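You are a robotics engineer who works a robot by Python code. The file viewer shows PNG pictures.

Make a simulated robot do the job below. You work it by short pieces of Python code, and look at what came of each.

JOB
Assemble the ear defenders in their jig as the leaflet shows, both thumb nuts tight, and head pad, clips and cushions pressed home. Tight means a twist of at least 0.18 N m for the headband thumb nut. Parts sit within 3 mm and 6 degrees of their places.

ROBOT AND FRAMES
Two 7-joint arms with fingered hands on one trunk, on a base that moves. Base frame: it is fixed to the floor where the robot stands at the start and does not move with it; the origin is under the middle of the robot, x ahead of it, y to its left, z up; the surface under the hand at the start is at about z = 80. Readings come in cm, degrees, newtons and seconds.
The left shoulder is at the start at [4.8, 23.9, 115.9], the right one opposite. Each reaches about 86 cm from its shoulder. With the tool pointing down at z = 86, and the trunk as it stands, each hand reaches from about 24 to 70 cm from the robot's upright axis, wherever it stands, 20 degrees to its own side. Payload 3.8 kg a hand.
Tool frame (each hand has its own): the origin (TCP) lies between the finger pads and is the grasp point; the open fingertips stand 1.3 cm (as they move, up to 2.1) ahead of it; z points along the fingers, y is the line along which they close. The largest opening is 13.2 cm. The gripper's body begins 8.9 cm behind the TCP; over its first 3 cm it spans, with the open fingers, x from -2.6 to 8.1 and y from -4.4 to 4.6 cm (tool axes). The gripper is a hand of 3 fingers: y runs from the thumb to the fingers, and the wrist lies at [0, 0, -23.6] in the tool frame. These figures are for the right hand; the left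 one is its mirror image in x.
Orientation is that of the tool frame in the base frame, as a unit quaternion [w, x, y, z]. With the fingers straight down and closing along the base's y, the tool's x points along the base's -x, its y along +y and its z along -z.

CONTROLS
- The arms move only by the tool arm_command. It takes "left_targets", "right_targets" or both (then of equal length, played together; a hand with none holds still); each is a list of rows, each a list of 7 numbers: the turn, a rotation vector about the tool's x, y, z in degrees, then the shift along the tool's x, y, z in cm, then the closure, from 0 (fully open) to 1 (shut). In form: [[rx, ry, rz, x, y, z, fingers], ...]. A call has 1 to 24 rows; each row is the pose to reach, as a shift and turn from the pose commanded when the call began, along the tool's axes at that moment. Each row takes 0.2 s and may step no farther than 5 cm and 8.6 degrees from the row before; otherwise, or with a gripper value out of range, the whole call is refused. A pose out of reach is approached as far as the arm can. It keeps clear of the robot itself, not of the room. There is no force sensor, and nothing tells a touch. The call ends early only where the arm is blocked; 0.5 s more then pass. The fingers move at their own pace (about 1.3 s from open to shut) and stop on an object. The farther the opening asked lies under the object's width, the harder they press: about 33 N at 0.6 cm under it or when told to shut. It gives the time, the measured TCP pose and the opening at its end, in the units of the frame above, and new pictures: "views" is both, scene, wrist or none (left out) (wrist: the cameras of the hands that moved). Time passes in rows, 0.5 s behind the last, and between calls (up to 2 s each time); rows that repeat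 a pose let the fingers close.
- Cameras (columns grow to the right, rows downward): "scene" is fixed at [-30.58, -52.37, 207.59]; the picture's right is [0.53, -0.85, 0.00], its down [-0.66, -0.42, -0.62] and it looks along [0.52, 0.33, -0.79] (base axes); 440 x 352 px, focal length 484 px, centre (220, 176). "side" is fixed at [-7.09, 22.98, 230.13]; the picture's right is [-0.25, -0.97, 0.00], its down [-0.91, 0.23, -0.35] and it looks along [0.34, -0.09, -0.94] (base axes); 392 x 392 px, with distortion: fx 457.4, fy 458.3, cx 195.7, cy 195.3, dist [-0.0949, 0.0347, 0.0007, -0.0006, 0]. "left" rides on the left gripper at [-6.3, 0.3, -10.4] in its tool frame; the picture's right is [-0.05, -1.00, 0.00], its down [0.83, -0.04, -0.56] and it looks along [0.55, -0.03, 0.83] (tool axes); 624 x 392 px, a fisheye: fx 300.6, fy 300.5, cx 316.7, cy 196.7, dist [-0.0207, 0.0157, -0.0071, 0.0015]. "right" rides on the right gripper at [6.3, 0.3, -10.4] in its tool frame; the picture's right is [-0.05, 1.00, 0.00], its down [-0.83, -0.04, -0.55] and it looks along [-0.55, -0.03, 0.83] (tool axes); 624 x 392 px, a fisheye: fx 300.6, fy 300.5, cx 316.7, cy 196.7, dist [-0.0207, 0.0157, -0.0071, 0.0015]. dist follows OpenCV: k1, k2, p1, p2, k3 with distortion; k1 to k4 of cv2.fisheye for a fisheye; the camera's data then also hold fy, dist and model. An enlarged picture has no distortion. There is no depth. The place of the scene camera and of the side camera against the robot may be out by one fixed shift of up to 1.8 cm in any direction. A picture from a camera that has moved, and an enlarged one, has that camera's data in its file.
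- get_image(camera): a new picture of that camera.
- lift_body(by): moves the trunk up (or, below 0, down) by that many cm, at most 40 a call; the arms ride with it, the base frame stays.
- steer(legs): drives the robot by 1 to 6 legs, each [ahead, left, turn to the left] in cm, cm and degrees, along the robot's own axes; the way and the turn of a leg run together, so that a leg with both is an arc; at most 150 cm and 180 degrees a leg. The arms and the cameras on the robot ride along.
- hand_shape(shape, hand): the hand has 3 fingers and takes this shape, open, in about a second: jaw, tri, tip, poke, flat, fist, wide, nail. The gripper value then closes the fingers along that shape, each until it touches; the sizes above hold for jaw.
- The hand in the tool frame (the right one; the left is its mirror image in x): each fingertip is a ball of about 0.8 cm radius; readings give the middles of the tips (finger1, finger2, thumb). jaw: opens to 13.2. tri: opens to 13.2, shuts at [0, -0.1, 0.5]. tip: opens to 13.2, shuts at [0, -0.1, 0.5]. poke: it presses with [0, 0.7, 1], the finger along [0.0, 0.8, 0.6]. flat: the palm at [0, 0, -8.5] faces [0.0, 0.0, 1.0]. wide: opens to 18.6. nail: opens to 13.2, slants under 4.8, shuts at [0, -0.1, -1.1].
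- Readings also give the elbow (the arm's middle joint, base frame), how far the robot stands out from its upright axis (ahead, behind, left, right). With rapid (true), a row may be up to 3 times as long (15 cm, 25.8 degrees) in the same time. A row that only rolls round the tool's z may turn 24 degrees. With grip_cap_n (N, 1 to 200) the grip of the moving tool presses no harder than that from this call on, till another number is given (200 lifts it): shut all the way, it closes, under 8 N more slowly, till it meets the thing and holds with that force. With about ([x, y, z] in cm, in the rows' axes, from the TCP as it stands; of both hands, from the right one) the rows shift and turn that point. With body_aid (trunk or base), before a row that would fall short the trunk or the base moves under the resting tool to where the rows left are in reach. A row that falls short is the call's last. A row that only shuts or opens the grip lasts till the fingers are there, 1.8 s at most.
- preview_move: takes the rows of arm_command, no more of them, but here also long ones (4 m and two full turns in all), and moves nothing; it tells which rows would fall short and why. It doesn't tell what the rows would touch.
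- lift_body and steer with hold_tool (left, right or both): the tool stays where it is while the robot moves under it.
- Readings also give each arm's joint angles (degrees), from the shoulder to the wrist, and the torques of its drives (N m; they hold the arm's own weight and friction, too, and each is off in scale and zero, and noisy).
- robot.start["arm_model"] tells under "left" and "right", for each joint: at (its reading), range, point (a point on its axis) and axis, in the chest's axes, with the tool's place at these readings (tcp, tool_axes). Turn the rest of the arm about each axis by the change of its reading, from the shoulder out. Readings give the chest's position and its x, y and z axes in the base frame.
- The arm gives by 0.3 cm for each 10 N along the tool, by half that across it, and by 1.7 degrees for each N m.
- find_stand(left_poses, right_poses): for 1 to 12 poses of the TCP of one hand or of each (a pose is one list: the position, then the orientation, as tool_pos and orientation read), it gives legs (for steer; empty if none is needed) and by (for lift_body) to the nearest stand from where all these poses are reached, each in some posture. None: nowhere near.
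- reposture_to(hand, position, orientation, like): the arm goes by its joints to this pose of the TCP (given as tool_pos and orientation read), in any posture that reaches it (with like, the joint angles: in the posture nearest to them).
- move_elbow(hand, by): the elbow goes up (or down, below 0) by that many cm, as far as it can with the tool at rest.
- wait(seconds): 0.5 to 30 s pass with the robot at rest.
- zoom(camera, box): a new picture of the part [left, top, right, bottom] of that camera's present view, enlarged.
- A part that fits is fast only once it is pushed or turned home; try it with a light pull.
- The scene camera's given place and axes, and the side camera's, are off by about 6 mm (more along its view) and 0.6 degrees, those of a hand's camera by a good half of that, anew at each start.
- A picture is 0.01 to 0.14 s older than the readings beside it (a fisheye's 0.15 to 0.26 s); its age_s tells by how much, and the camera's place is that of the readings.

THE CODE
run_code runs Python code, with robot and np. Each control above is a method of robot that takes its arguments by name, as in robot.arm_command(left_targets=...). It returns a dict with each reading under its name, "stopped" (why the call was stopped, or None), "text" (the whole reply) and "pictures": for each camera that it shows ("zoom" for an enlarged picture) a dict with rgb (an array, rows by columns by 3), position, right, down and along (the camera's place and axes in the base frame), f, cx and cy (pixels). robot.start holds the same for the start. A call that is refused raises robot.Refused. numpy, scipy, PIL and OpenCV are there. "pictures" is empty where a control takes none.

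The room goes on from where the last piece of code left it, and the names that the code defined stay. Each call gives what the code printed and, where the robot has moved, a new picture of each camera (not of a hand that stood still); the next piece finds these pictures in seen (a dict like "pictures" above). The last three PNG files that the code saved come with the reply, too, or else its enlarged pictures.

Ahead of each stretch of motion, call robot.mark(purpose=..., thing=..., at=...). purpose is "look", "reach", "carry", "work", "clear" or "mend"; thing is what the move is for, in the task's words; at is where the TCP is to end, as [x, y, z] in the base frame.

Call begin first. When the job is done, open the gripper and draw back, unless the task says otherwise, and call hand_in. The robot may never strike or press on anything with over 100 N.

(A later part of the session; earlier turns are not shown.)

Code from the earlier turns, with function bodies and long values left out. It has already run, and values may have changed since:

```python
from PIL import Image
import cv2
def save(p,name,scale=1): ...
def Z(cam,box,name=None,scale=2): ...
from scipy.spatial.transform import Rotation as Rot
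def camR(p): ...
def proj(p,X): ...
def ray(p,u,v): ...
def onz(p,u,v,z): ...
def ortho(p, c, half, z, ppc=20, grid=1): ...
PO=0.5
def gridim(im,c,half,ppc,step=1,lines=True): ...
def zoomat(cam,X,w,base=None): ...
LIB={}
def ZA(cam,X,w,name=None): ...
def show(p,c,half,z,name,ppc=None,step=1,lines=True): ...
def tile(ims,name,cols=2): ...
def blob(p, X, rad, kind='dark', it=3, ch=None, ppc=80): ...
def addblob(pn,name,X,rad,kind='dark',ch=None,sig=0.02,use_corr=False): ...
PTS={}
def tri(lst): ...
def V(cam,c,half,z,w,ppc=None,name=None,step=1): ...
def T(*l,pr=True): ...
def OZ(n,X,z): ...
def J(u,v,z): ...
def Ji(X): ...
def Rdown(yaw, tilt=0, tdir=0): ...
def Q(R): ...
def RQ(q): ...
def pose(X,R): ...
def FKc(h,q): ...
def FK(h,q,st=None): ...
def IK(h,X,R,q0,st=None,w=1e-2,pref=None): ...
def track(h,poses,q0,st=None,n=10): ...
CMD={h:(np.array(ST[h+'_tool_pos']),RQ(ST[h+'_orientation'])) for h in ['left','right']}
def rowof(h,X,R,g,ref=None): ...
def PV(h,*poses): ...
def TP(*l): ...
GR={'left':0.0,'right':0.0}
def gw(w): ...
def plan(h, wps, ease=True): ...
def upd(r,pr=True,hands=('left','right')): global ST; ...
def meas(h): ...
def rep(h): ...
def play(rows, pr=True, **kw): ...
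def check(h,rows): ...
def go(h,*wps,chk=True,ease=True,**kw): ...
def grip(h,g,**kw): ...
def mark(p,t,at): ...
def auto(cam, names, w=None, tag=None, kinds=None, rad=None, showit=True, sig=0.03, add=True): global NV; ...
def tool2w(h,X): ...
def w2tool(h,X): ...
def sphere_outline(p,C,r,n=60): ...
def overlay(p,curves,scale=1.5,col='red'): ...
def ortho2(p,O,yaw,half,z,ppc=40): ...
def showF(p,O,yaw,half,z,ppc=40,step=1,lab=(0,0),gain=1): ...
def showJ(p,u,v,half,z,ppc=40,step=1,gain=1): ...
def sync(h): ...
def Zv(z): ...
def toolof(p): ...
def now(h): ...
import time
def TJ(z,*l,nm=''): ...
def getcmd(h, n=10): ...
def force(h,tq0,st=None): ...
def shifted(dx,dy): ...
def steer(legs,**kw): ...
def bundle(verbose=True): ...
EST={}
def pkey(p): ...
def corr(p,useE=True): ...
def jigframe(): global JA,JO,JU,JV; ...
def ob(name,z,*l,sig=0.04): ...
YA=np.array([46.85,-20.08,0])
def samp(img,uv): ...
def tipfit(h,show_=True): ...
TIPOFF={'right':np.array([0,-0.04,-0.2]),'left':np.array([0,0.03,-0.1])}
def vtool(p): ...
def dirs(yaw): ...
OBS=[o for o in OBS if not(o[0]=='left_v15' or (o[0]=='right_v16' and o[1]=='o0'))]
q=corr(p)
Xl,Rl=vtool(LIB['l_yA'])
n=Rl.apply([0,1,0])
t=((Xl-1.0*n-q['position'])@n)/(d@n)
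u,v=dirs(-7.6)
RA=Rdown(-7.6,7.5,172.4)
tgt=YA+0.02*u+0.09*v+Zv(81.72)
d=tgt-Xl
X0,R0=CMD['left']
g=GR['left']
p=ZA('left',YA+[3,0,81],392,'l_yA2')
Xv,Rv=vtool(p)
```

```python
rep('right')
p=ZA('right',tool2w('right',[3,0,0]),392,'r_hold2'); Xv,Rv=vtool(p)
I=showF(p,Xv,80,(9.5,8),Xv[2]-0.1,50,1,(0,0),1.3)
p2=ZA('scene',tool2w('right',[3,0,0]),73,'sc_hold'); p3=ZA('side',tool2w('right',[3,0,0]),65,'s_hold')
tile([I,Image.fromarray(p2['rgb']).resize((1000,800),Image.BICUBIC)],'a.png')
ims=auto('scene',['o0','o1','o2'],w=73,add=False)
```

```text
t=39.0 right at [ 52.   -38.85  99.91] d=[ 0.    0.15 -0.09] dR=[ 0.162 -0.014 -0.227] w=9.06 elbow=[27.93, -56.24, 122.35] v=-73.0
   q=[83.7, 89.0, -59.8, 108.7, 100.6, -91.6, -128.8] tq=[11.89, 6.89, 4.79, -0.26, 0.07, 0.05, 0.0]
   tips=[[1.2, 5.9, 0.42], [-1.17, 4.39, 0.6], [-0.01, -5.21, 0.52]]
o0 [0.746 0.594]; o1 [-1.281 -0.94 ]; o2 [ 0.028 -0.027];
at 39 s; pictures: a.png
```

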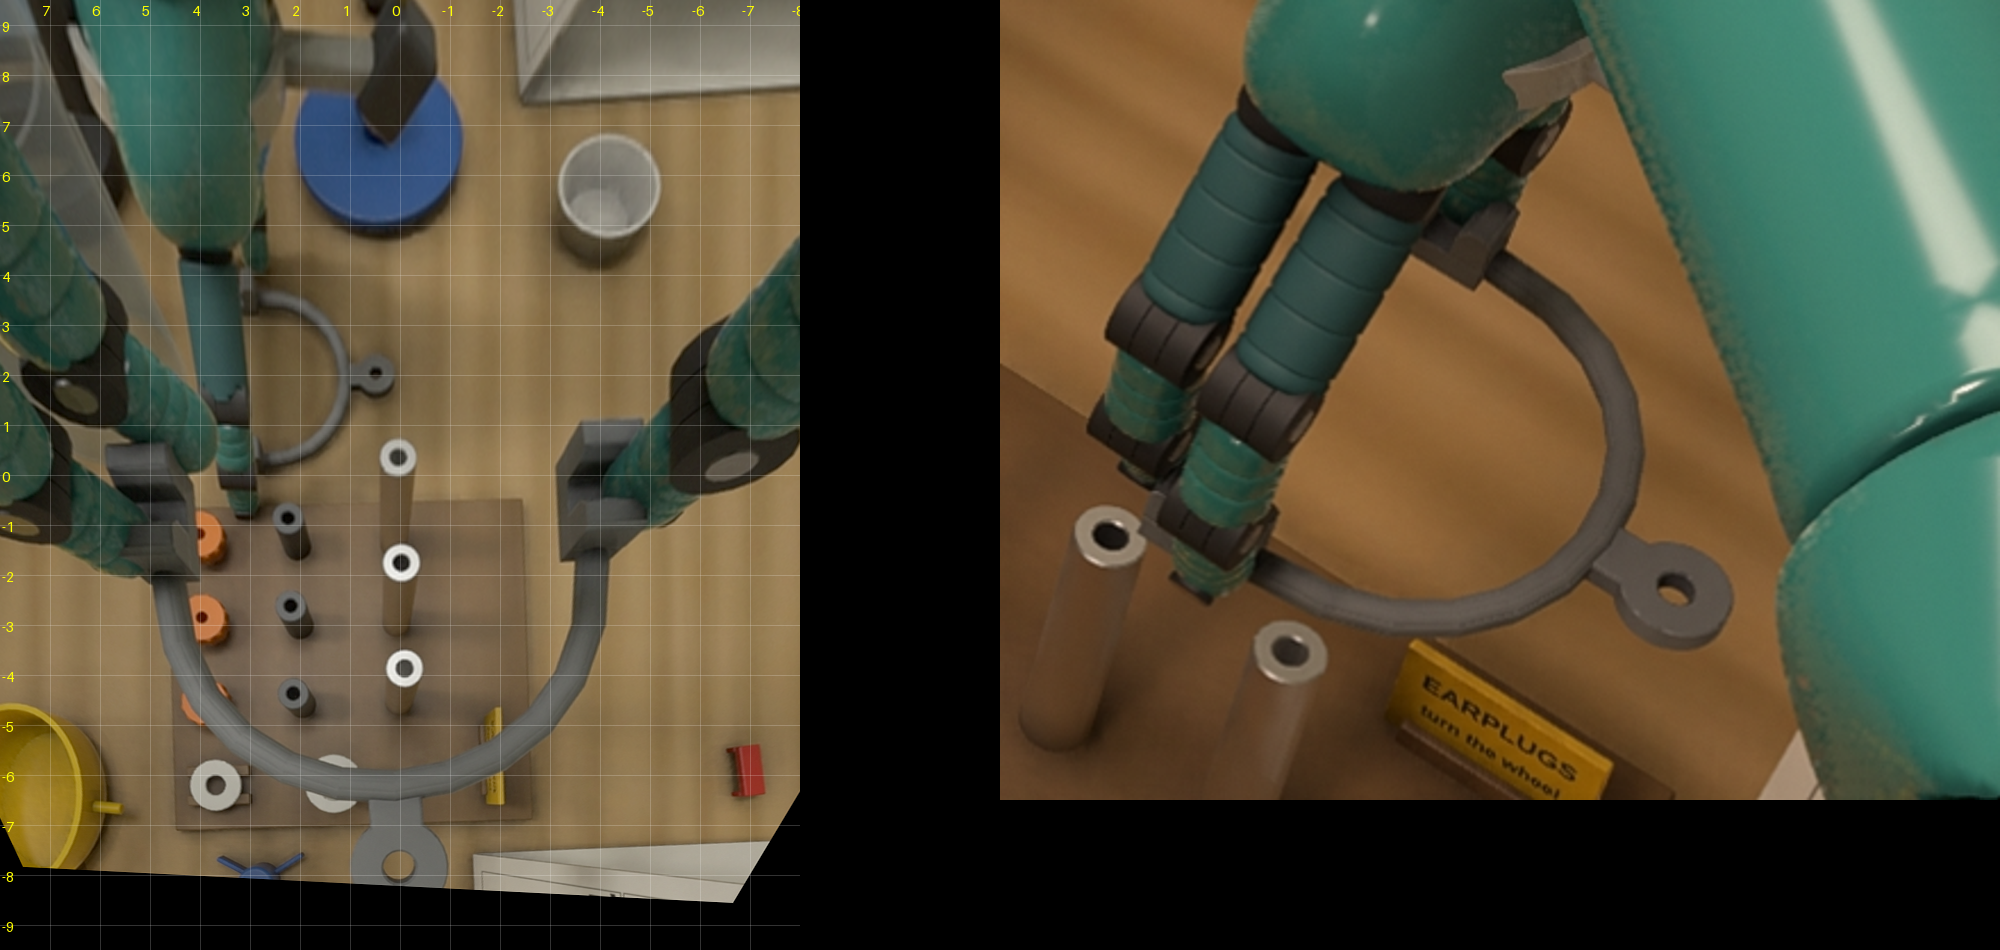

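```python
X0,R0=CMD['left']; X1=X0+[0.12,0.1,0.33]
play({'left':[(X1,R0,GR['left']),(X1,R0,gw(9.9))]},grip_cap_n=8)
p=ZA('left',YA+[3,0,81],392,'l_yA3'); Xv,Rv=vtool(p); print(Xv)
I=showF(p,Xv,-7.6,(9.5,8),Xv[2]-0.25,45,1,(0,0),1.3)
rep('right')
p=ZA('right',tool2w('right',[3,0,0]),392,'r_hold3'); Xv,Rv=vtool(p)
tile([I,showF(p,Xv,80,(9.5,8),Xv[2]-0.1,45,1,(0,0),1.3)],'a.png')
```

```text
t=40.8 left at [ 46.91 -20.17  81.8 ] d=[ 0.062 -0.107  0.098] dR=[-0.617  0.009 -0.057] w=10.23 elbow=[42.35, 8.35, 108.89] v=-7.1
   q=[94.5, 2.6, -76.2, 64.7, -95.5, 85.6, -17.4] tq=[13.68, 2.1, 4.02, 0.37, -0.06, 0.31, -0.13]
   tips=[[-1.23, 5.59, 0.62], [1.25, 5.79, 0.58], [-0.06, -5.94, 0.46]]
[ 47.081 -20.256  81.967]
t=40.8 right at [ 52.08 -38.87  99.79] d=[ 0.08  0.13 -0.21] dR=[ 0.088  0.074 -0.066] w=9.28 elbow=[27.78, -56.14, 121.93] v=-73.0
   q=[83.8, 89.0, -59.7, 108.8, 100.6, -91.6, -128.8] tq=[12.14, 7.13, 5.53, 0.01, 0.15, -0.03, -0.08]
   tips=[[1.16, 5.55, 0.5], [-1.16, 5.39, 0.51], [-0.03, -5.8, 0.32]]
at 41 s; pictures: scene, left, side, a.png
```

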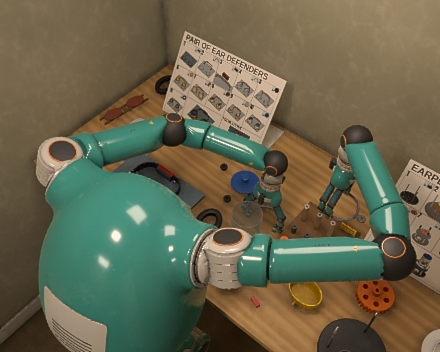

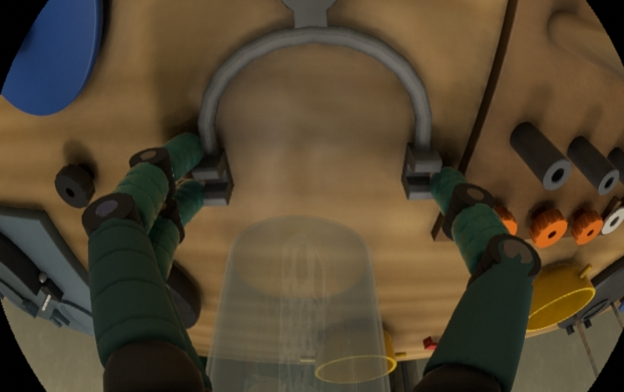

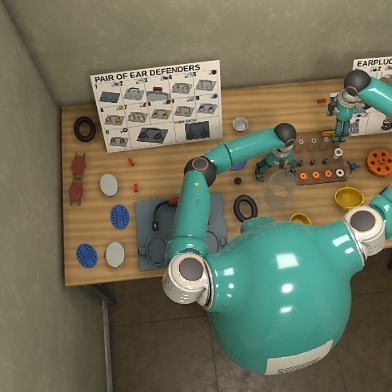

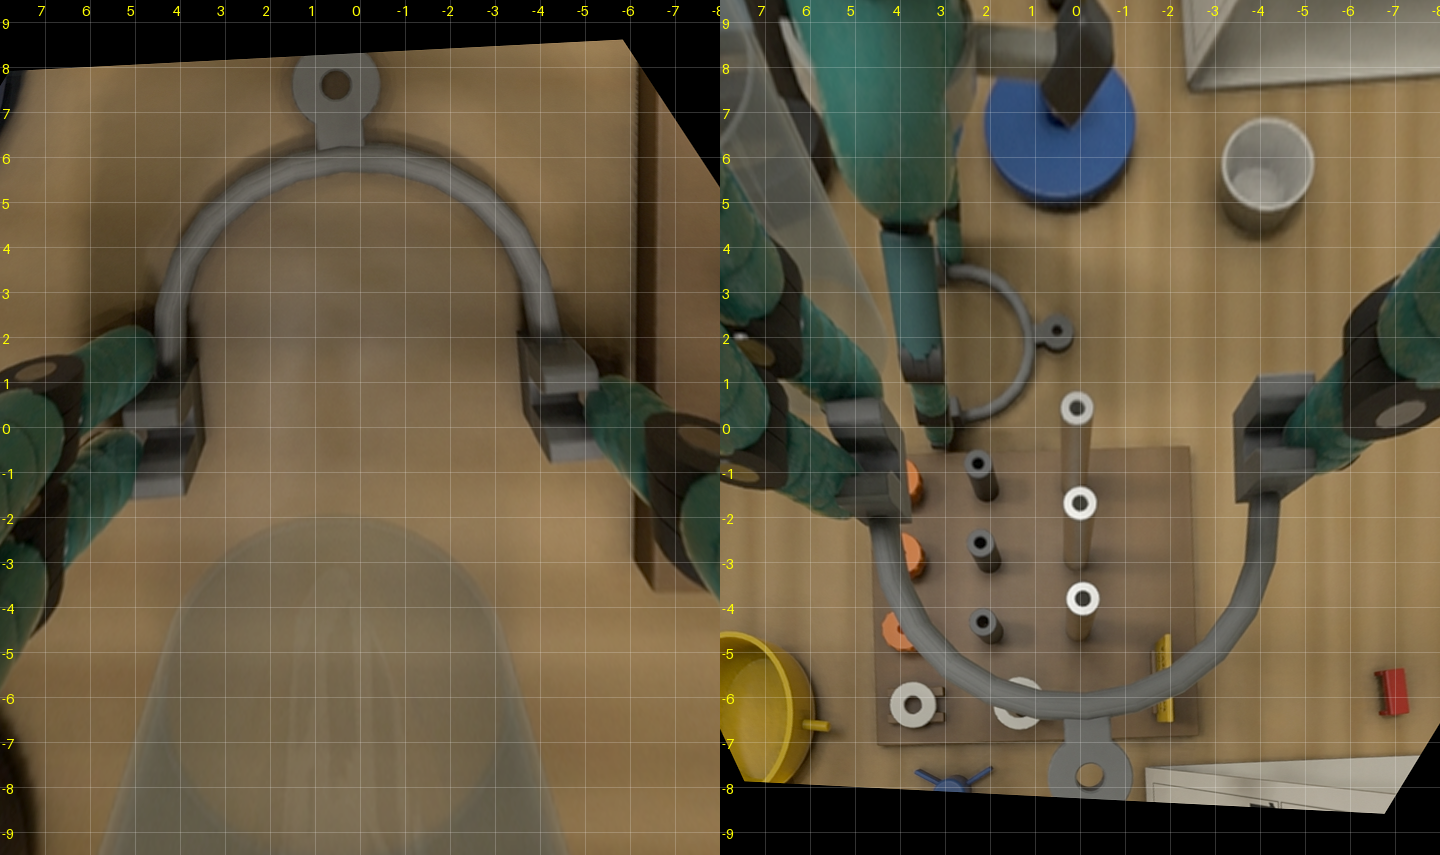

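```python
X0,R0=CMD['left']; g=GR['left']; RS=Rdown(-12,7.5,168); S=np.array([53,15,81.85])
L=plan('left',[(X0+[1.0,0,5.0],None,None,2,2),([52,8,87.5],RS,None,4.4,4),(S+Zv(3),None,None,3.5,1.5),(S,None,None,1.6)])
L+=[(S,RS,gw(12.4))]*3
n1=len(L)
R_=plan('right',[([51,-22,100],Rdown(105),None,2.2,5),([50,-7,98],Rdown(130),None,2.2)])
R_=[(CMD['right'][0],CMD['right'][1],GR['right'])]*1+R_
print(len(L),len(R_))
N=max(len(L),len(R_)); L+= [L[-1]]*(N-len(L)); R_+=[R_[-1]]*(N-len(R_))
r=robot.preview_move(left_targets=[rowof('left',*x) for x in L],right_targets=[rowof('right',*x) for x in R_]); print(r['text'])
for a,b in zip(L,R_): print(a[0],b[0])
```

```text
17 17
every row is in reach
left fingertips at the last pose, as now bent (base frame): [[55.3, 20.2, 81.1], [53.0, 20.9, 81.4], [51.7, 9.1, 81.4]]
right fingertips at the last pose, as now bent (base frame): [[46.5, -11.5, 97.5], [45.1, -9.6, 97.5], [54.4, -3.3, 97.6]]
[ 47.075 -20.063  82.834] [ 52. -39. 100.]
[ 47.452 -20.063  84.72 ] [ 51.925 -37.724 100.   ]
[ 47.949 -19.127  86.538] [ 51.8   -35.596 100.   ]
[ 48.6   -14.979  86.847] [ 51.675 -33.469 100.   ]
[ 49.219 -10.796  86.966] [ 51.549 -31.341 100.   ]
[49.838 -6.612 87.085] [ 51.424 -29.214 100.   ]
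[50.457 -2.428 87.204] [ 51.299 -27.086 100.   ]
[51.076  1.755 87.323] [ 51.172 -24.959  99.973]
[51.694  5.939 87.374] [ 51.042 -22.834  99.885]
[52.231  9.629 86.782] [ 50.909 -20.712  99.738]
[52.683 12.779 85.691] [ 50.772 -18.595  99.53 ]
[52.984 14.887 84.146] [ 50.632 -16.485  99.265]
[53.    15.    82.619] [ 50.492 -14.378  98.984]
[53.   15.   81.85] [ 50.351 -12.27   98.703]
[53.   15.   81.85] [ 50.211 -10.162  98.422]
[53.   15.   81.85] [50.07  -8.054 98.141]
[53.   15.   81.85] [50. -7. 98.]
at 41 s; pictures: scene, side
```

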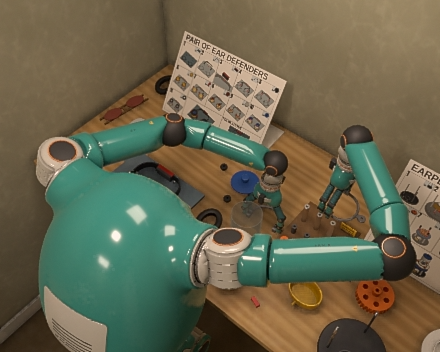

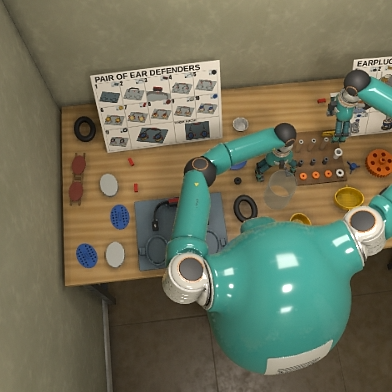

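```python
mark('mend','yoke',S)
sv=CMD['left']; svg=GR['left']; CMD['left']=(S,RS); GR['left']=gw(12.4)
L2=plan('left',[(S+Zv(4.5),None,None,3,2),([60,21,92],Rdown(-8))]); CMD['left']=sv; GR['left']=svg
print(len(L+L2))
play({'left':L+L2,'right':R_})
p=ZA('right',tool2w('right',[3,0,0]),392,'r_hold4'); Xv,Rv=vtool(p)
showF(p,Xv,130,(9.5,8),Xv[2]-0.1,45,1,(0,0),1.3).save('a.png')
```

```text
22
t=45.6 left at [60.02 20.96 91.64] d=[ 0.02 -0.04 -0.36] dR=[-0.098  0.237 -0.147] w=12.23 elbow=[37.75, 40.75, 115.98] v=24.4
   q=[85.6, 64.5, -65.9, 93.2, -90.3, 88.7, -51.0] tq=[14.09, 5.91, 6.97, 0.22, -0.05, 0.0, -0.07]
   tips=[[-1.16, 6.97, 0.51], [1.19, 7.0, 0.52], [-0.08, -7.11, 0.4]]
t=45.6 right at [50.02 -6.89 98.13] d=[0.02 0.11 0.13] dR=[ 0.048  0.104 -0.055] w=9.5 elbow=[44.55, -36.15, 118.8] v=-51.0
   q=[99.9, 41.8, -66.2, 105.4, 94.0, -95.7, -134.7] tq=[16.32, 4.98, 4.98, 0.27, 0.15, 0.06, -0.06]
   tips=[[1.17, 5.66, 0.48], [-1.25, 5.5, 0.48], [-0.03, -5.8, 0.32]]
at 46 s; pictures: scene, right, left, side, a.png
```

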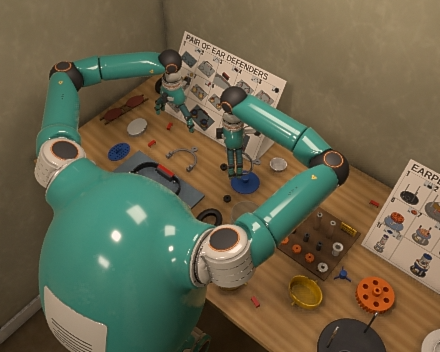

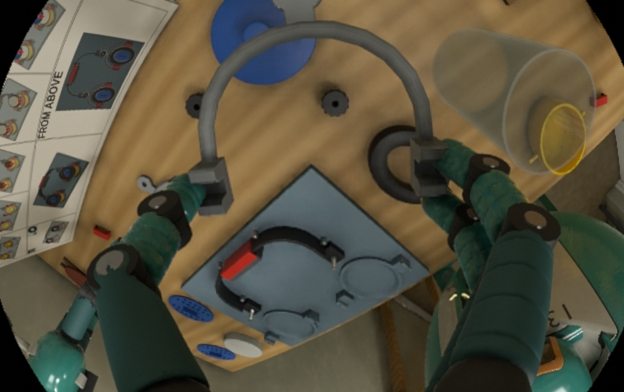

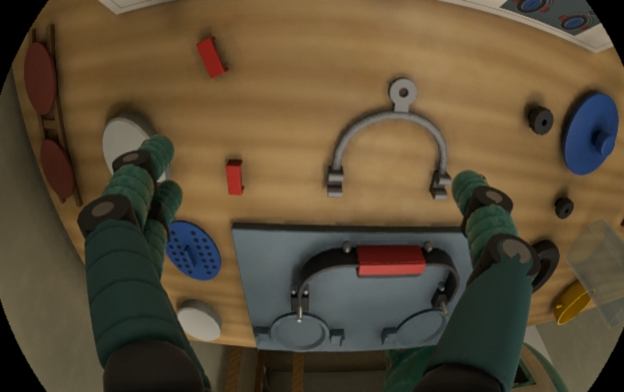

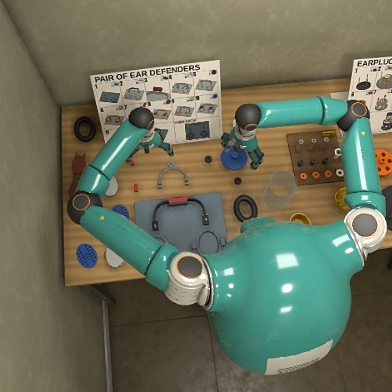

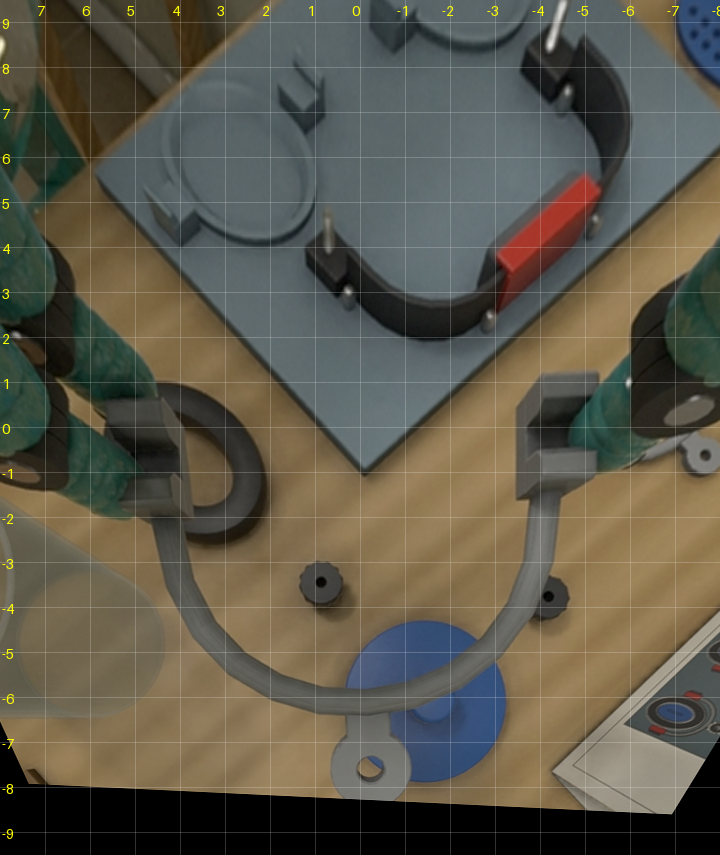

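```python
STUD={'R':J(-2.42,-8.55,84.17),'L':J(-2.42,8.55,84.17)}
yB=JA+180-3.15; u,v=dirs(yB); TB=STUD['R']-(-8.0*u-0.27*v); print(TB,Ji(TB))
mark('carry','yoke',[TB[0],TB[1],84.3])
r=steer([[-8,-0.5,0]])
H=np.r_[TB[:2],89.6]-0.8*JU
go('right',(H+Zv(3.5)+[1.5,-2,0],Rdown(yB),None,None,2),(H,None,None,2.2))
def ZB(cam,X,w,name=None):
    # zoom centred on X even at the picture's edge
    base=robot.get_image(camera=cam)['pictures'][cam]; base['cam']=cam; u,v=proj(corr(base),np.array(X,float)); H,W=base['rgb'].shape[:2]
    v=float(np.clip(v,8,H-8)); u=float(np.clip(u,w/2,W-w/2)); hh=min(w/2,v,H-v)
    p=robot.zoom(camera=cam,box=[u-w/2,v-hh,u+w/2,v+hh])['pictures']['zoom']; p['cam']=cam
    if name: LIB[name]=p
    return p
p=ZB('right',STUD['R'],200,'r_b1'); p2=ZA('right',tool2w('right',[3,0,0]),392,'r_b1w')
tile([p['rgb'],p2['rgb']],'a.png')
```

```text
[28.183  8.948 84.17 ] [-10.423  -8.38   84.17 ]
None [ 8.   -3.75  0.3 ] [0.23, -4.77, 0.4] [0.89, -4.64, 115.78]
10 previews; dX [-0.096 -0.025 -0.069] dR [ 0.078 -0.069  0.069] tips [-0.016  0.007 -0.002  0.013  0.006 -0.003  0.064  0.01   0.005] rms 0.9338580446128296
t=47.3 left at [51.97 20.48 91.8 ] d=[0.096 0.025 0.069] dR=[-0.078  0.069 -0.069] w=12.23 elbow=[29.46, 40.38, 115.99] v=22.9
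   q=[85.6, 64.4, -66.0, 93.3, -90.4, 88.6, -50.9] tq=[14.2, 5.84, 7.17, 0.18, 0.07, 0.05, -0.11]
   tips=[[-1.16, 6.97, 0.51], [1.19, 7.0, 0.52], [-0.08, -7.11, 0.4]]
10 previews; dX [-0.049 -0.021 -0.065] dR [-0.01  -0.037 -0.024] tips [ 0.031  0.022 -0.023  0.063 -0.014 -0.023  0.042 -0.004  0.046] rms 0.8288223268922142
t=47.3 right at [42.   -7.32 98.13] d=[0.049 0.021 0.065] dR=[0.01  0.037 0.024] w=9.5 elbow=[36.83, -36.36, 118.53] v=-52.2
   q=[100.0, 41.8, -66.2, 105.4, 94.0, -95.7, -134.7] tq=[16.84, 4.68, 5.01, 0.75, 0.27, -0.07, -0.03]
   tips=[[1.17, 5.66, 0.48], [-1.25, 5.5, 0.48], [-0.03, -5.8, 0.32]]
8 rows; every row is in reach
t=49.2 right at [27.41  9.08 89.61] d=[0.02  0.028 0.01 ] dR=[-0.239 -0.093 -0.242] w=9.54 elbow=[36.43, -19.55, 113.26] v=-35.6
   q=[101.2, 9.8, -75.2, 102.3, 83.8, -90.2, -146.0] tq=[14.26, 4.29, 4.88, 1.99, 0.02, 0.15, -0.06]
   tips=[[1.17, 5.66, 0.48], [-1.25, 5.5, 0.48], [-0.03, -5.8, 0.32]]
at 49 s; pictures: scene, right, left, side, a.png
```

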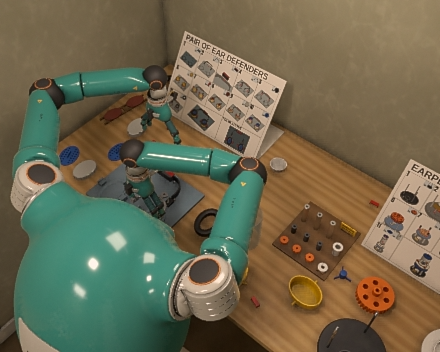

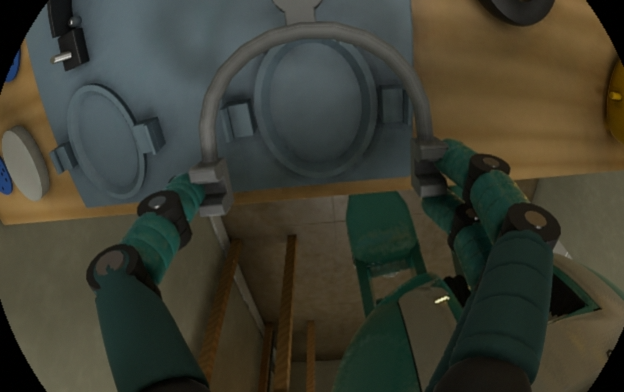

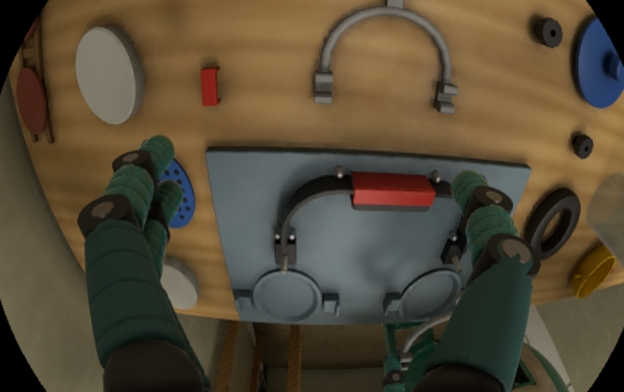

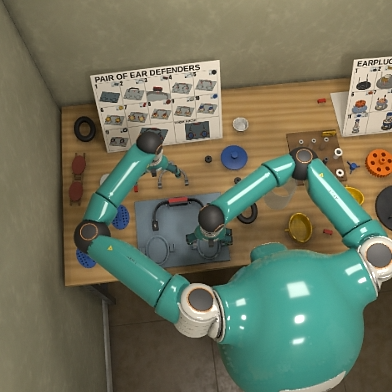

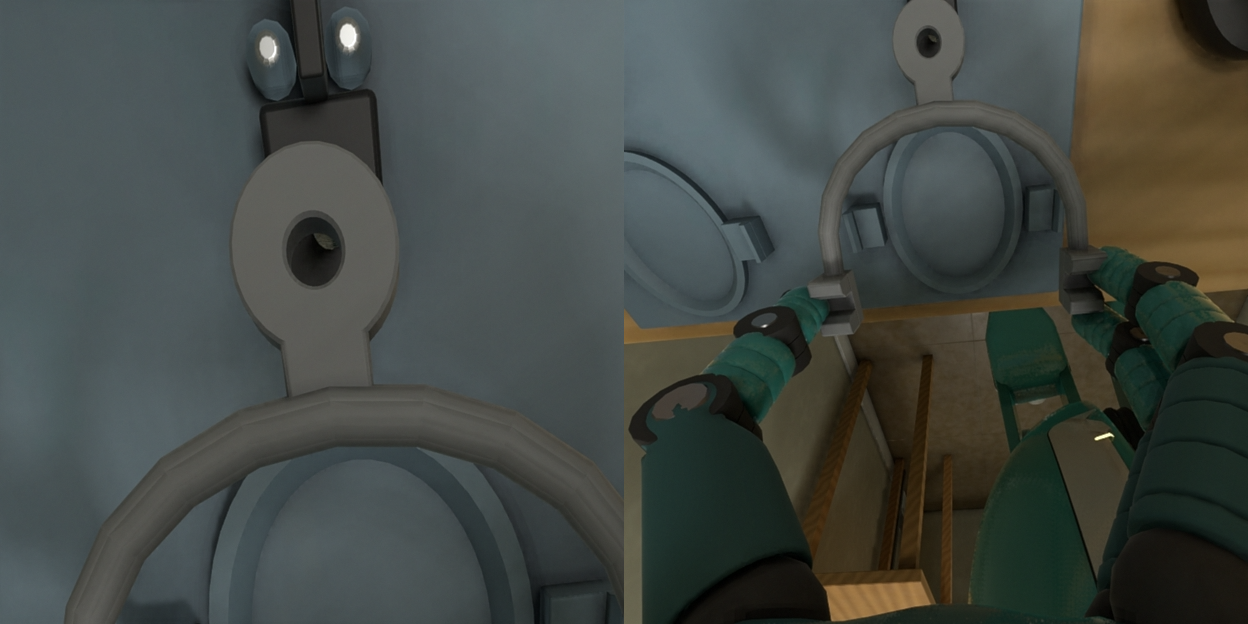

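```python
from scipy.optimize import minimize
def ell(cu,cv,a,b,z,n=72,t0=0,t1=360):
    t=np.radians(np.linspace(t0,t1,n)); return np.c_[cu+a*np.cos(t),cv+b*np.sin(t),np.full(n,z)]
def seg(A,B,step=0.25):
    A=np.array(A,float);B=np.array(B,float); n=max(3,int(np.linalg.norm(B-A)/step)+1); return A+(B-A)*np.linspace(0.03,0.97,n)[:,None]
def rect(u0,u1,v0,v1,z,step=0.25):
    c=[(u0,v0,z),(u1,v0,z),(u1,v1,z),(u0,v1,z)]; return [seg(c[i],c[(i+1)%4],step) for i in range(4)]
def pt(curves): return np.vstack(curves),np.vstack([np.gradient(c,axis=0) for c in curves])
_G={}
def grads(p,s):
    k=(id(p['rgb']),s)
    if k not in _G:
        if len(_G)>40: _G.clear()
        im=np.sqrt(p['rgb'].astype(np.float32)+2); im=cv2.GaussianBlur(im,(0,0),s)
        _G[k]=(np.dstack([np.gradient(im,axis=1),np.gradient(im,axis=0)]).astype(np.float32),p['rgb'])
    return _G[k][0]
def escore(q,X,Tn,s,each=False):
    uv=proj(q,X); d=proj(q,X+Tn*0.05)-uv; n=np.c_[-d[:,1],d[:,0]]; n/=np.linalg.norm(n,axis=1)[:,None]+1e-9
    G=grads(q,s); x=(uv[:,0]-PO).astype(np.float32)[None]; y=(uv[:,1]-PO).astype(np.float32)[None]
    gx=cv2.remap(np.ascontiguousarray(G[...,:3]),x,y,cv2.INTER_LINEAR)[0]; gy=cv2.remap(np.ascontiguousarray(G[...,3:]),x,y,cv2.INTER_LINEAR)[0]
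    gn=np.linalg.norm(gx*n[:,:1]+gy*n[:,1:],axis=1); gt=np.linalg.norm(-gx*n[:,1:]+gy*n[:,:1],axis=1)
    v=np.log1p(np.maximum(gn-gt,0)*s/0.08)
    return v if each else v.sum()
def J2W(X): return JO+X[:,:1]*JU+X[:,1:2]*JV+X[:,2:]*[0,0,1]
def J2Wd(X): return X[:,:1]*JU+X[:,1:2]*JV+X[:,2:]*[0,0,1]
def fitpar(fn,x0,pics,sig,blurs=(2,1)):
    # fn(x)-> world curves ; maximise the edge score
    x0=np.array(x0,float); x=x0.copy(); sig=np.array(sig,float); qs=[corr(p) for p in pics]
    for s in blurs:
        def f(y):
            X,Tn=pt(fn(x0+y*sig)); return -sum(escore(q,X,Tn,s) for q in qs)+2*(y**2).sum()
        r=minimize(f,(x-x0)/sig,method='Powell',options=dict(xtol=1e-2,ftol=1e-4),bounds=None) if False else minimize(f,(x-x0)/sig,method='Nelder-Mead',options=dict(initial_simplex=np.vstack([(x-x0)/sig,(x-x0)/sig+np.eye(len(x))*0.35*s/2]),xatol=0.01,fatol=0.02,maxfev=1500))
        x=x0+r.x*sig
    return x
NP={'L':['side_nestL','right_nestL','left_nestL','scene_nestL'],'R':['side_nestR','right_nestR','left_nestR','scene_nestR']}
for t,cv_ in [('L',8.55),('R',-8.55)]:
    pics=[LIB[n] for n in NP[t]]
    for nm,x0 in [('outer',[-10.19,cv_,5.17,3.93,81.65]),('inner',[-10.19,cv_,4.72,3.5,81.65]),('floor',[-10.19,cv_,4.2,2.95,81.1])]:
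        print(t,nm,fitpar(lambda x:[J2W(ell(*x))],x0,pics,[.1,.1,.1,.1,.2]))
    for sgn in (1,-1):
        print(' rest',fitpar(lambda x:[J2W(c) for c in [seg((x[0]-x[1],x[2],x[3]),(x[0]+x[1],x[2],x[3]),.1),seg((x[0]-x[1],x[2],x[3]),(x[0]-x[1],x[2]+sgn*1.2,x[3]),.1),seg((x[0]+x[1],x[2],x[3]),(x[0]+x[1],x[2]+sgn*1.2,x[3]),.1)]],[-10.19,1.1,cv_+sgn*4.2,82.3],pics,[.1,.05,.1,.2]),
          'lip',fitpar(lambda x:[J2W(c) for c in rect(x[0]-1.1,x[0]+1.1,x[1],x[2],x[3],.1)],[-10.19,cv_+sgn*5.65,cv_+sgn*5.87,82.95],pics,[.1,.1,.1,.2]))
pics=[LIB[n] for n in NP['L']+NP['R']+['side_pins','scene_pins','right_pins','left_pins']]
print('plate',fitpar(lambda x:[J2W(c) for c in rect(*x)],[-16.2,7.65,-15.05,15.05,81.1],pics,[.1,.1,.1,.1,.2]))
```

```text
L outer [-10.132   8.609   5.115   3.898  81.719]
L inner [-10.127   8.6     4.659   3.458  81.742]
L floor [-10.114   8.582   4.127   2.96   80.997]
 rest [-10.128   1.1    12.73   82.396] lip [-10.091  14.4    14.403  83.057]
 rest [-10.162   1.081   4.452  82.396] lip [-10.138   2.945   2.853  82.823]
R outer [-10.16   -8.456   5.097   3.91   81.668]
R inner [-10.176  -8.466   4.66    3.444  81.691]
R floor [-10.172  -8.469   4.156   2.934  81.185]
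 rest [-10.167   1.1    -4.334  82.364] lip [-10.181  -2.884  -2.657  82.981]
 rest [-10.189   1.101 -12.6    82.333] lip [-10.192 -14.261 -14.264  82.962]
plate [-16.143   7.827 -14.953  15.054  81.111]
at 49 s; pictures: none, as the robot has not moved
```

```python
mid=J(-10.15,0.065,0); JA-=0.15; JU,JV=dirs(JA); JO=mid+10.15*JU
print([Ji(PTS['pin%ds'%k]) for k in range(8)])
def jigmodel(nestL=True,nestR=True,rests=True):
    c=rect(-16.14,7.83,-15,15,81.11,0.4)
    for cv_,on in [(8.53,nestL),(-8.53,nestR)]:
        if on: c+=[ell(-10.15,cv_,5.105,3.905,81.7),ell(-10.15,cv_,4.66,3.45,81.7),ell(-10.15,cv_,4.14,2.95,81.11)]
        if rests and on:
            for s in (1,-1): c+=[seg((-11.25,cv_+s*4.14,82.37),(-9.05,cv_+s*4.14,82.37),.15)]+[seg((uu,cv_+s*4.14,82.37),(uu,cv_+s*5.35,82.37),.15) for uu in(-11.25,-9.05)]+[seg((-11.25,cv_+s*5.82,83.0),(-9.05,cv_+s*5.82,83.0),.15)]
    return [J2W(x) for x in c]
def fitcam(pics,curves,sig=(.25,.25,.25,.25,.25,.25),blurs=(4,2,1),pr=True):
    key=pkey(pics[0]); X,Tn=pt(curves); sig=np.array(sig); assert all(pkey(p)==key for p in pics)
    def f(y,s):
        EST[key]=y*sig; return -sum(escore(corr(p),X,Tn,s) for p in pics)+2*(y**2).sum()
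    g=np.linspace(-2,2,7); c=[(f(np.r_[a,b,cc,0,0,0],blurs[0]),a,b,cc) for a in g for b in g for cc in g]; c.sort(); best=None
    for cand in c[:3]:
        y=np.r_[cand[1:],0,0,0]
        for s in blurs:
            r=minimize(f,y,args=(s,),method='Nelder-Mead',options=dict(initial_simplex=np.vstack([y,y+np.eye(6)*0.1*s]),xatol=0.01,fatol=0.02,maxfev=900)); y=r.x
        if best is None or r.fun<best[0]: best=(r.fun,y)
    EST[key]=best[1]*sig
    if pr:
        Xv,Rv=vtool(pics[0]); h=pics[0]['cam']; print('cam fit',EST[key],'score %.0f'%-best[0],'tool',Xv,'vs cmd',Xv-CMD[h][0],np.degrees((Rv*CMD[h][1].inv()).as_rotvec()))
def yokemodel():
    # origin: fork axis middle, bottom; u toward the eye
    c=[ell(7.75,0,1.1,1.1,0.5,40,-140,140),ell(7.75,0,.36,.36,0.5,24)]
    for s in (1,-1):
        c+=[seg((6.3,s*.55,.5),(6.75,s*.55,.5),.1)]
        for a in (1,-1):
            c+=[seg((a*.62,s*vv,1.5),(a*1.05,s*vv,1.5),.06) for vv in (4.11,5.31)]+[seg((a*uu,s*4.11,1.5),(a*uu,s*5.31,1.5),.1) for uu in (1.08,)]
    return c
def place(curves,X,R): return [X+R.apply(c) for c in curves]
def RE(yaw,pitch=0,roll=0): return Rot.from_euler('ZYX',[yaw,pitch,roll],degrees=True)
pw=LIB['r_b1w']; pz=LIB['r_b1']; pl=ZA('right',J(-8,7,82),200,'r_b1l')
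t=time.time(); fitcam([pw,pz,pl],jigmodel()); print(time.time()-t)
Xv,Rv=vtool(pw); u,v=dirs(yB)
def ypose(x): return x[:3],RE(*x[3:])
x0=np.r_[Xv-0.24*u+0.17*v+Zv(-1.3)-0.3*JU,JA,16,0]
x=fitpar(lambda x:place(yokemodel(),*ypose(x)),x0,[pw,pz],[.3,.3,.3,2,4,2],blurs=(6,4,2,1)); print(Ji(x[:3]),x[3:])
tile([overlay(corr(p),jigmodel()+place(yokemodel(),*ypose(x)),1.4) for p in (pw,pz)],'a.png')
```

```text
[array([ 6.451,  4.059, 82.262]), array([ 5.078,  4.052, 82.262]), array([ 6.482, -4.128, 82.262]), array([ 5.105, -4.128, 82.262]), array([-0.017,  9.117, 82.262]), array([-0.028,  7.795, 82.262]), array([ 0.022, -7.873, 82.262]), array([ 0.022, -9.193, 82.262])]
cam fit [-0.219 -0.045 -0.214 -0.151  0.259  0.15 ] score 2348 tool [27.602  9.084 89.934] vs cmd [0.212 0.032 0.334] [-0.162  0.044 -0.174]
72.96422386169434
[-10.872  -8.56   88.52 ] [-7.057 11.062 -0.161]
at 49 s; pictures: a.png
```

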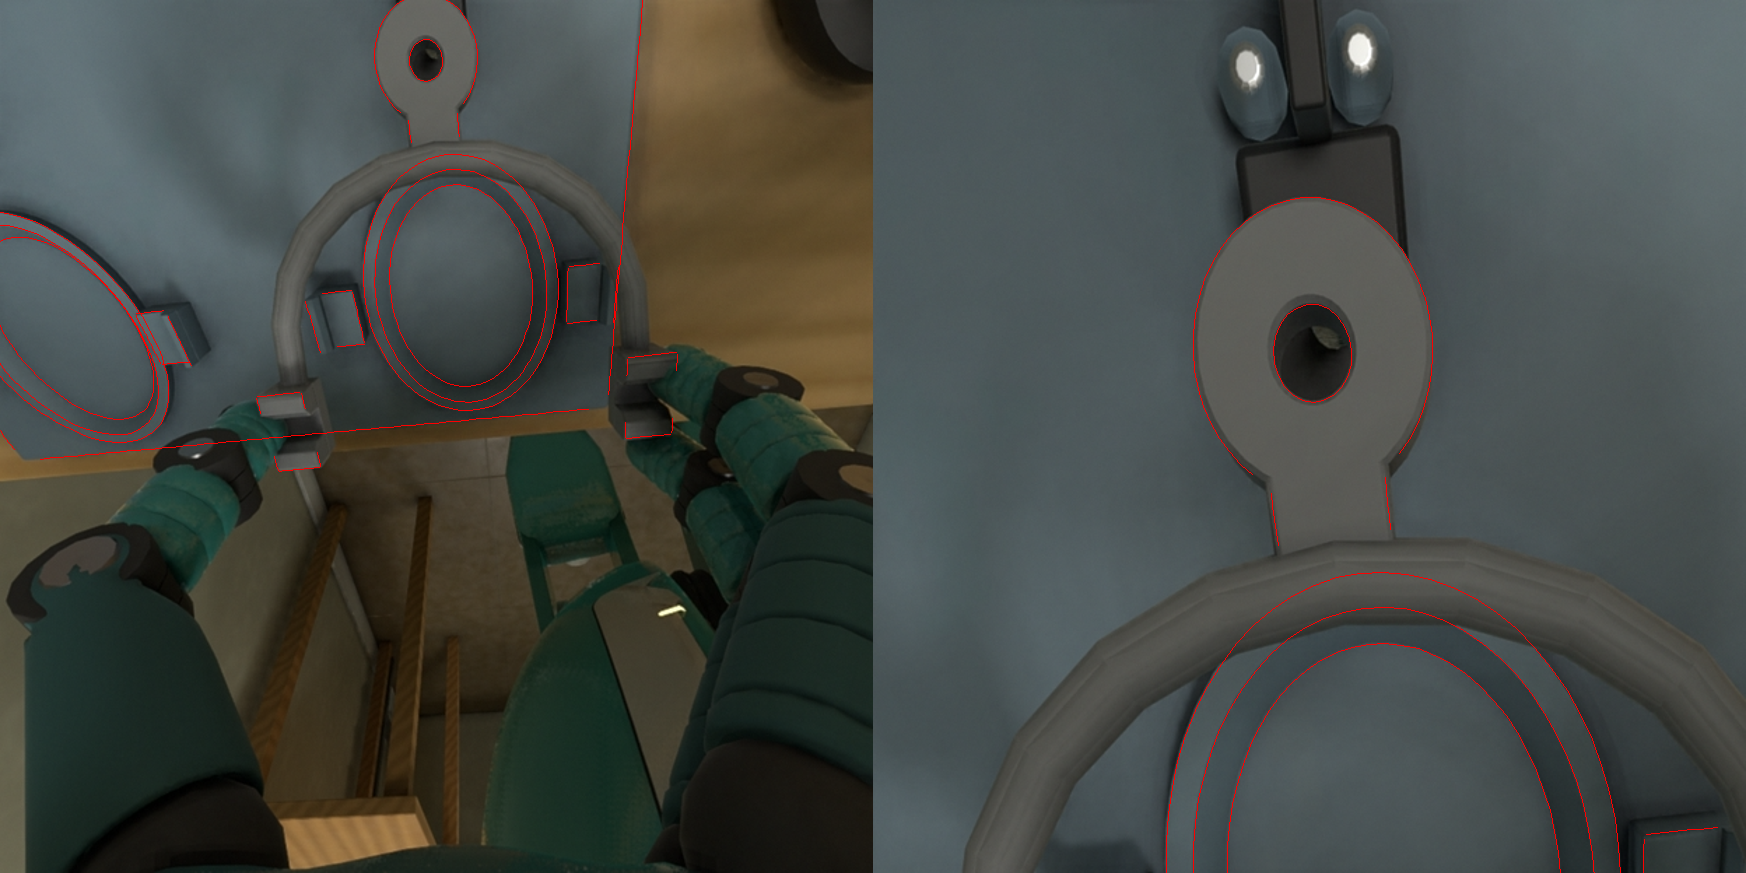

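```python
def grads(p,s):
    k=(id(p['rgb']),s)
    if k not in _G:
        if len(_G)>60: _G.clear()
        im=np.sqrt(p['rgb'].astype(np.float32)+2); im=cv2.GaussianBlur(im,(0,0),s)
        _G[k]=(np.ascontiguousarray(np.gradient(im,axis=1)),np.ascontiguousarray(np.gradient(im,axis=0)),p['rgb'])
    return _G[k]
def escore(q,X,Tn,s,each=False):
    uv=proj(q,X); d=proj(q,X+Tn*0.05)-uv; n=np.c_[-d[:,1],d[:,0]]; n/=np.linalg.norm(n,axis=1)[:,None]+1e-9
    G=grads(q,s); x=(uv[:,0]-PO).astype(np.float32)[None]; y=(uv[:,1]-PO).astype(np.float32)[None]
    gx=cv2.remap(G[0],x,y,cv2.INTER_LINEAR)[0]; gy=cv2.remap(G[1],x,y,cv2.INTER_LINEAR)[0]
    gn=np.linalg.norm(gx*n[:,:1]+gy*n[:,1:],axis=1); gt=np.linalg.norm(-gx*n[:,1:]+gy*n[:,:1],axis=1)
    v=np.log1p(np.maximum(gn-gt,0)*s/0.08)
    return v if each else v.sum()
t=time.time()
l1=ZA('left',J(-4,7,82),200,'l_c1'); l2=ZA('left',J(-4,-7,82),170,'l_c2'); l3=ZA('left',J(0,0,82),392,'l_c3')
fitcam([l1,l2,l3],jigmodel()); print(time.time()-t)
sL=ZA('left',STUD['L'],66,'l_sL'); sR=ZA('left',STUD['R'],66,'l_sR'); s2=ZA('side',STUD['L'],65,'s_sL'); s3=ZA('scene',STUD['L'],73,'c_sL')
ims=[showJ(p,-2.2,vv,1.8,84.2,110,0.5,1.5) for p,vv in [(sL,8.53),(s2,8.53),(s3,8.53),(sR,-8.53)]]
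ims+=[showJ(p,-2.2,vv,1.8,82.2,110,0.5,1.5) for p,vv in [(sL,8.53),(s2,8.53),(pz,-8.53),(sR,-8.53)]]
tile(ims,'a.png',4)
```

```text
cam fit [-0.114 -0.007 -0.054  0.053  0.091  0.079] score 3105 tool [51.841 20.58  91.837] vs cmd [-0.033  0.126  0.107] [-0.199 -0.084 -0.062]
14.47771668434143
at 49 s; pictures: a.png
```

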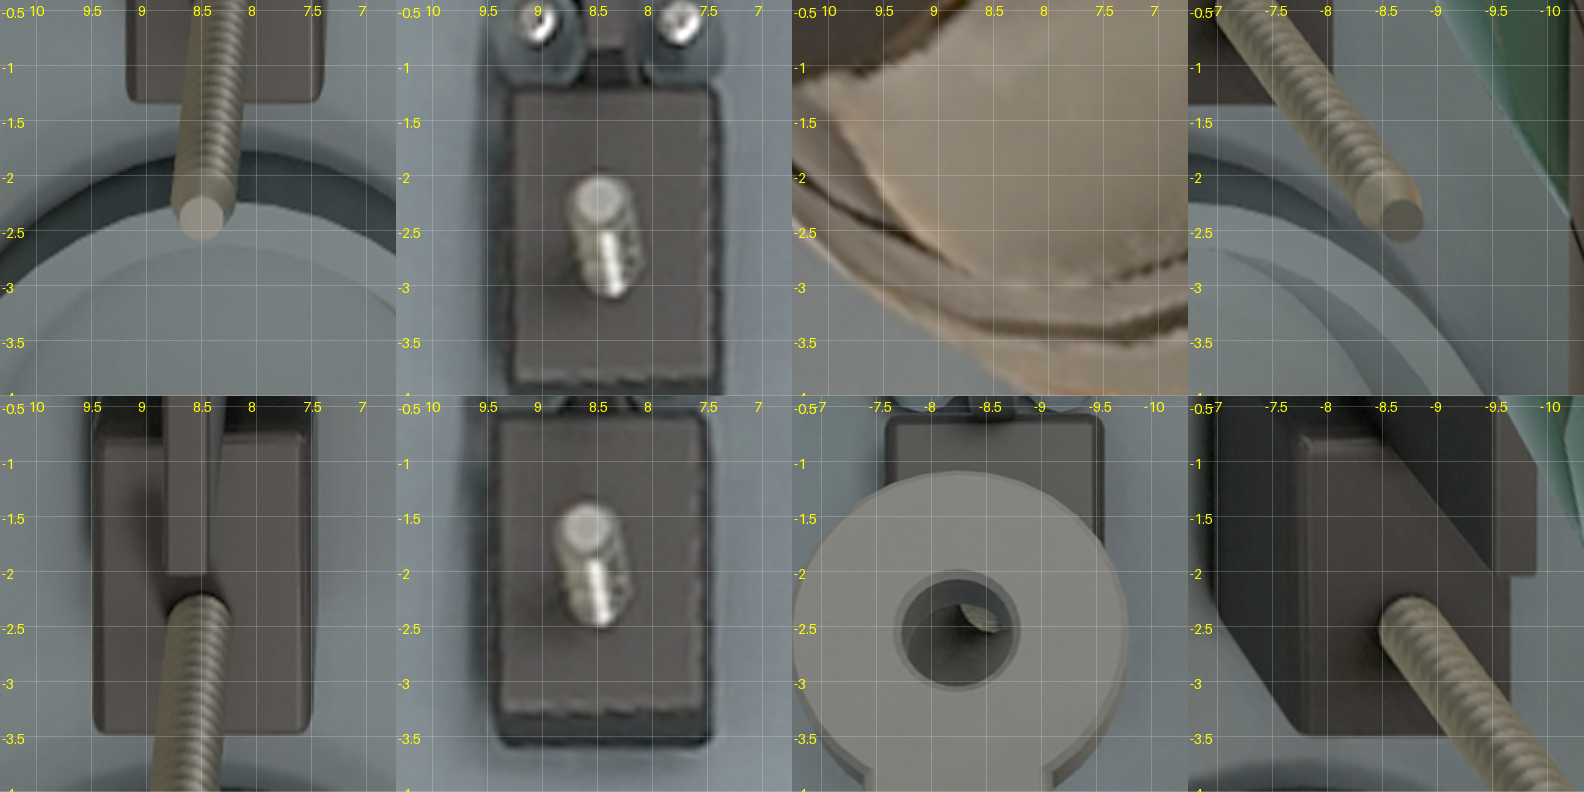

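```python
STUD={'R':J(-2.25,-8.56,84.33),'L':J(-2.24,8.49,84.33)}
def moveobj(h,cur,des):
    # tool pose that takes the held thing from pose cur to pose des (both in my scene frame)
    dR=des[1]*cur[1].inv(); X0,R0=CMD[h]; Xv=VT[h]; return X0+(des[0]+dR.apply(Xv-cur[0])-Xv), dR*R0
VT={'right':vtool(pw)[0]}
Rd=RE(JA,-0.3,0); des=(STUD['R']+Zv(0.45)-Rd.apply([7.75,0,0]),Rd)
X1,R1=moveobj('right',ypose(x),des); print(X1-CMD['right'][0])
go('right',(X1+Zv(2.2),R1,None,2,0.8),(X1,None,None,1.2))
pz=ZB('right',STUD['R'],200,'r_b2'); pw=ZA('right',tool2w('right',[3,0,0]),392,'r_b2w'); pl=ZA('right',J(-8,7,82),200,'r_b2l'); pzz=ZB('right',STUD['R'],100,'r_b2z')
fitcam([pw,pz,pl],jigmodel())
x=fitpar(lambda x:place(yokemodel(),*ypose(x)),np.r_[des[0],JA,0,0],[pw,pz],[.3,.3,.3,2,4,2],blurs=(6,4,2,1)); print(Ji(x[:3]),x[3:]); e=x[:3]+ypose(x)[1].apply([7.75,0,0]); print('eye',Ji(e),'stud',Ji(STUD['R']))
tile([overlay(corr(p),jigmodel()+place(yokemodel(),*ypose(x))+[J2W(ell(*Ji(STUD['R'])[:2],.2,.2,84.33))],1.4) for p in (pw,pzz)],'a.png')
```

```text
[ 0.592 -0.082 -3.831]
5 rows; every row is in reach
t=50.7 right at [27.99  8.9  85.99] d=[ 0.008 -0.07   0.221] dR=[0.128 0.096 0.088] w=9.54 elbow=[35.72, -17.41, 113.38] v=-33.6
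   q=[102.6, 6.4, -83.7, 105.1, 73.0, -89.0, -137.5] tq=[13.31, 3.92, 4.72, 1.3, -0.05, -0.1, -0.06]
   tips=[[1.17, 5.66, 0.48], [-1.25, 5.5, 0.48], [-0.03, -5.8, 0.32]]
cam fit [-0.214 -0.085  0.036 -0.327 -0.002  0.072] score 2443 tool [27.946  9.012 85.995] vs cmd [-0.036  0.043  0.227] [0.176 0.32  0.077]
[-10.262  -8.588  84.63 ] [-7.375  1.002  0.343]
eye [-2.514 -8.551 84.495] stud [-2.25 -8.56 84.33]
at 51 s; pictures: scene, right, side, a.png
```

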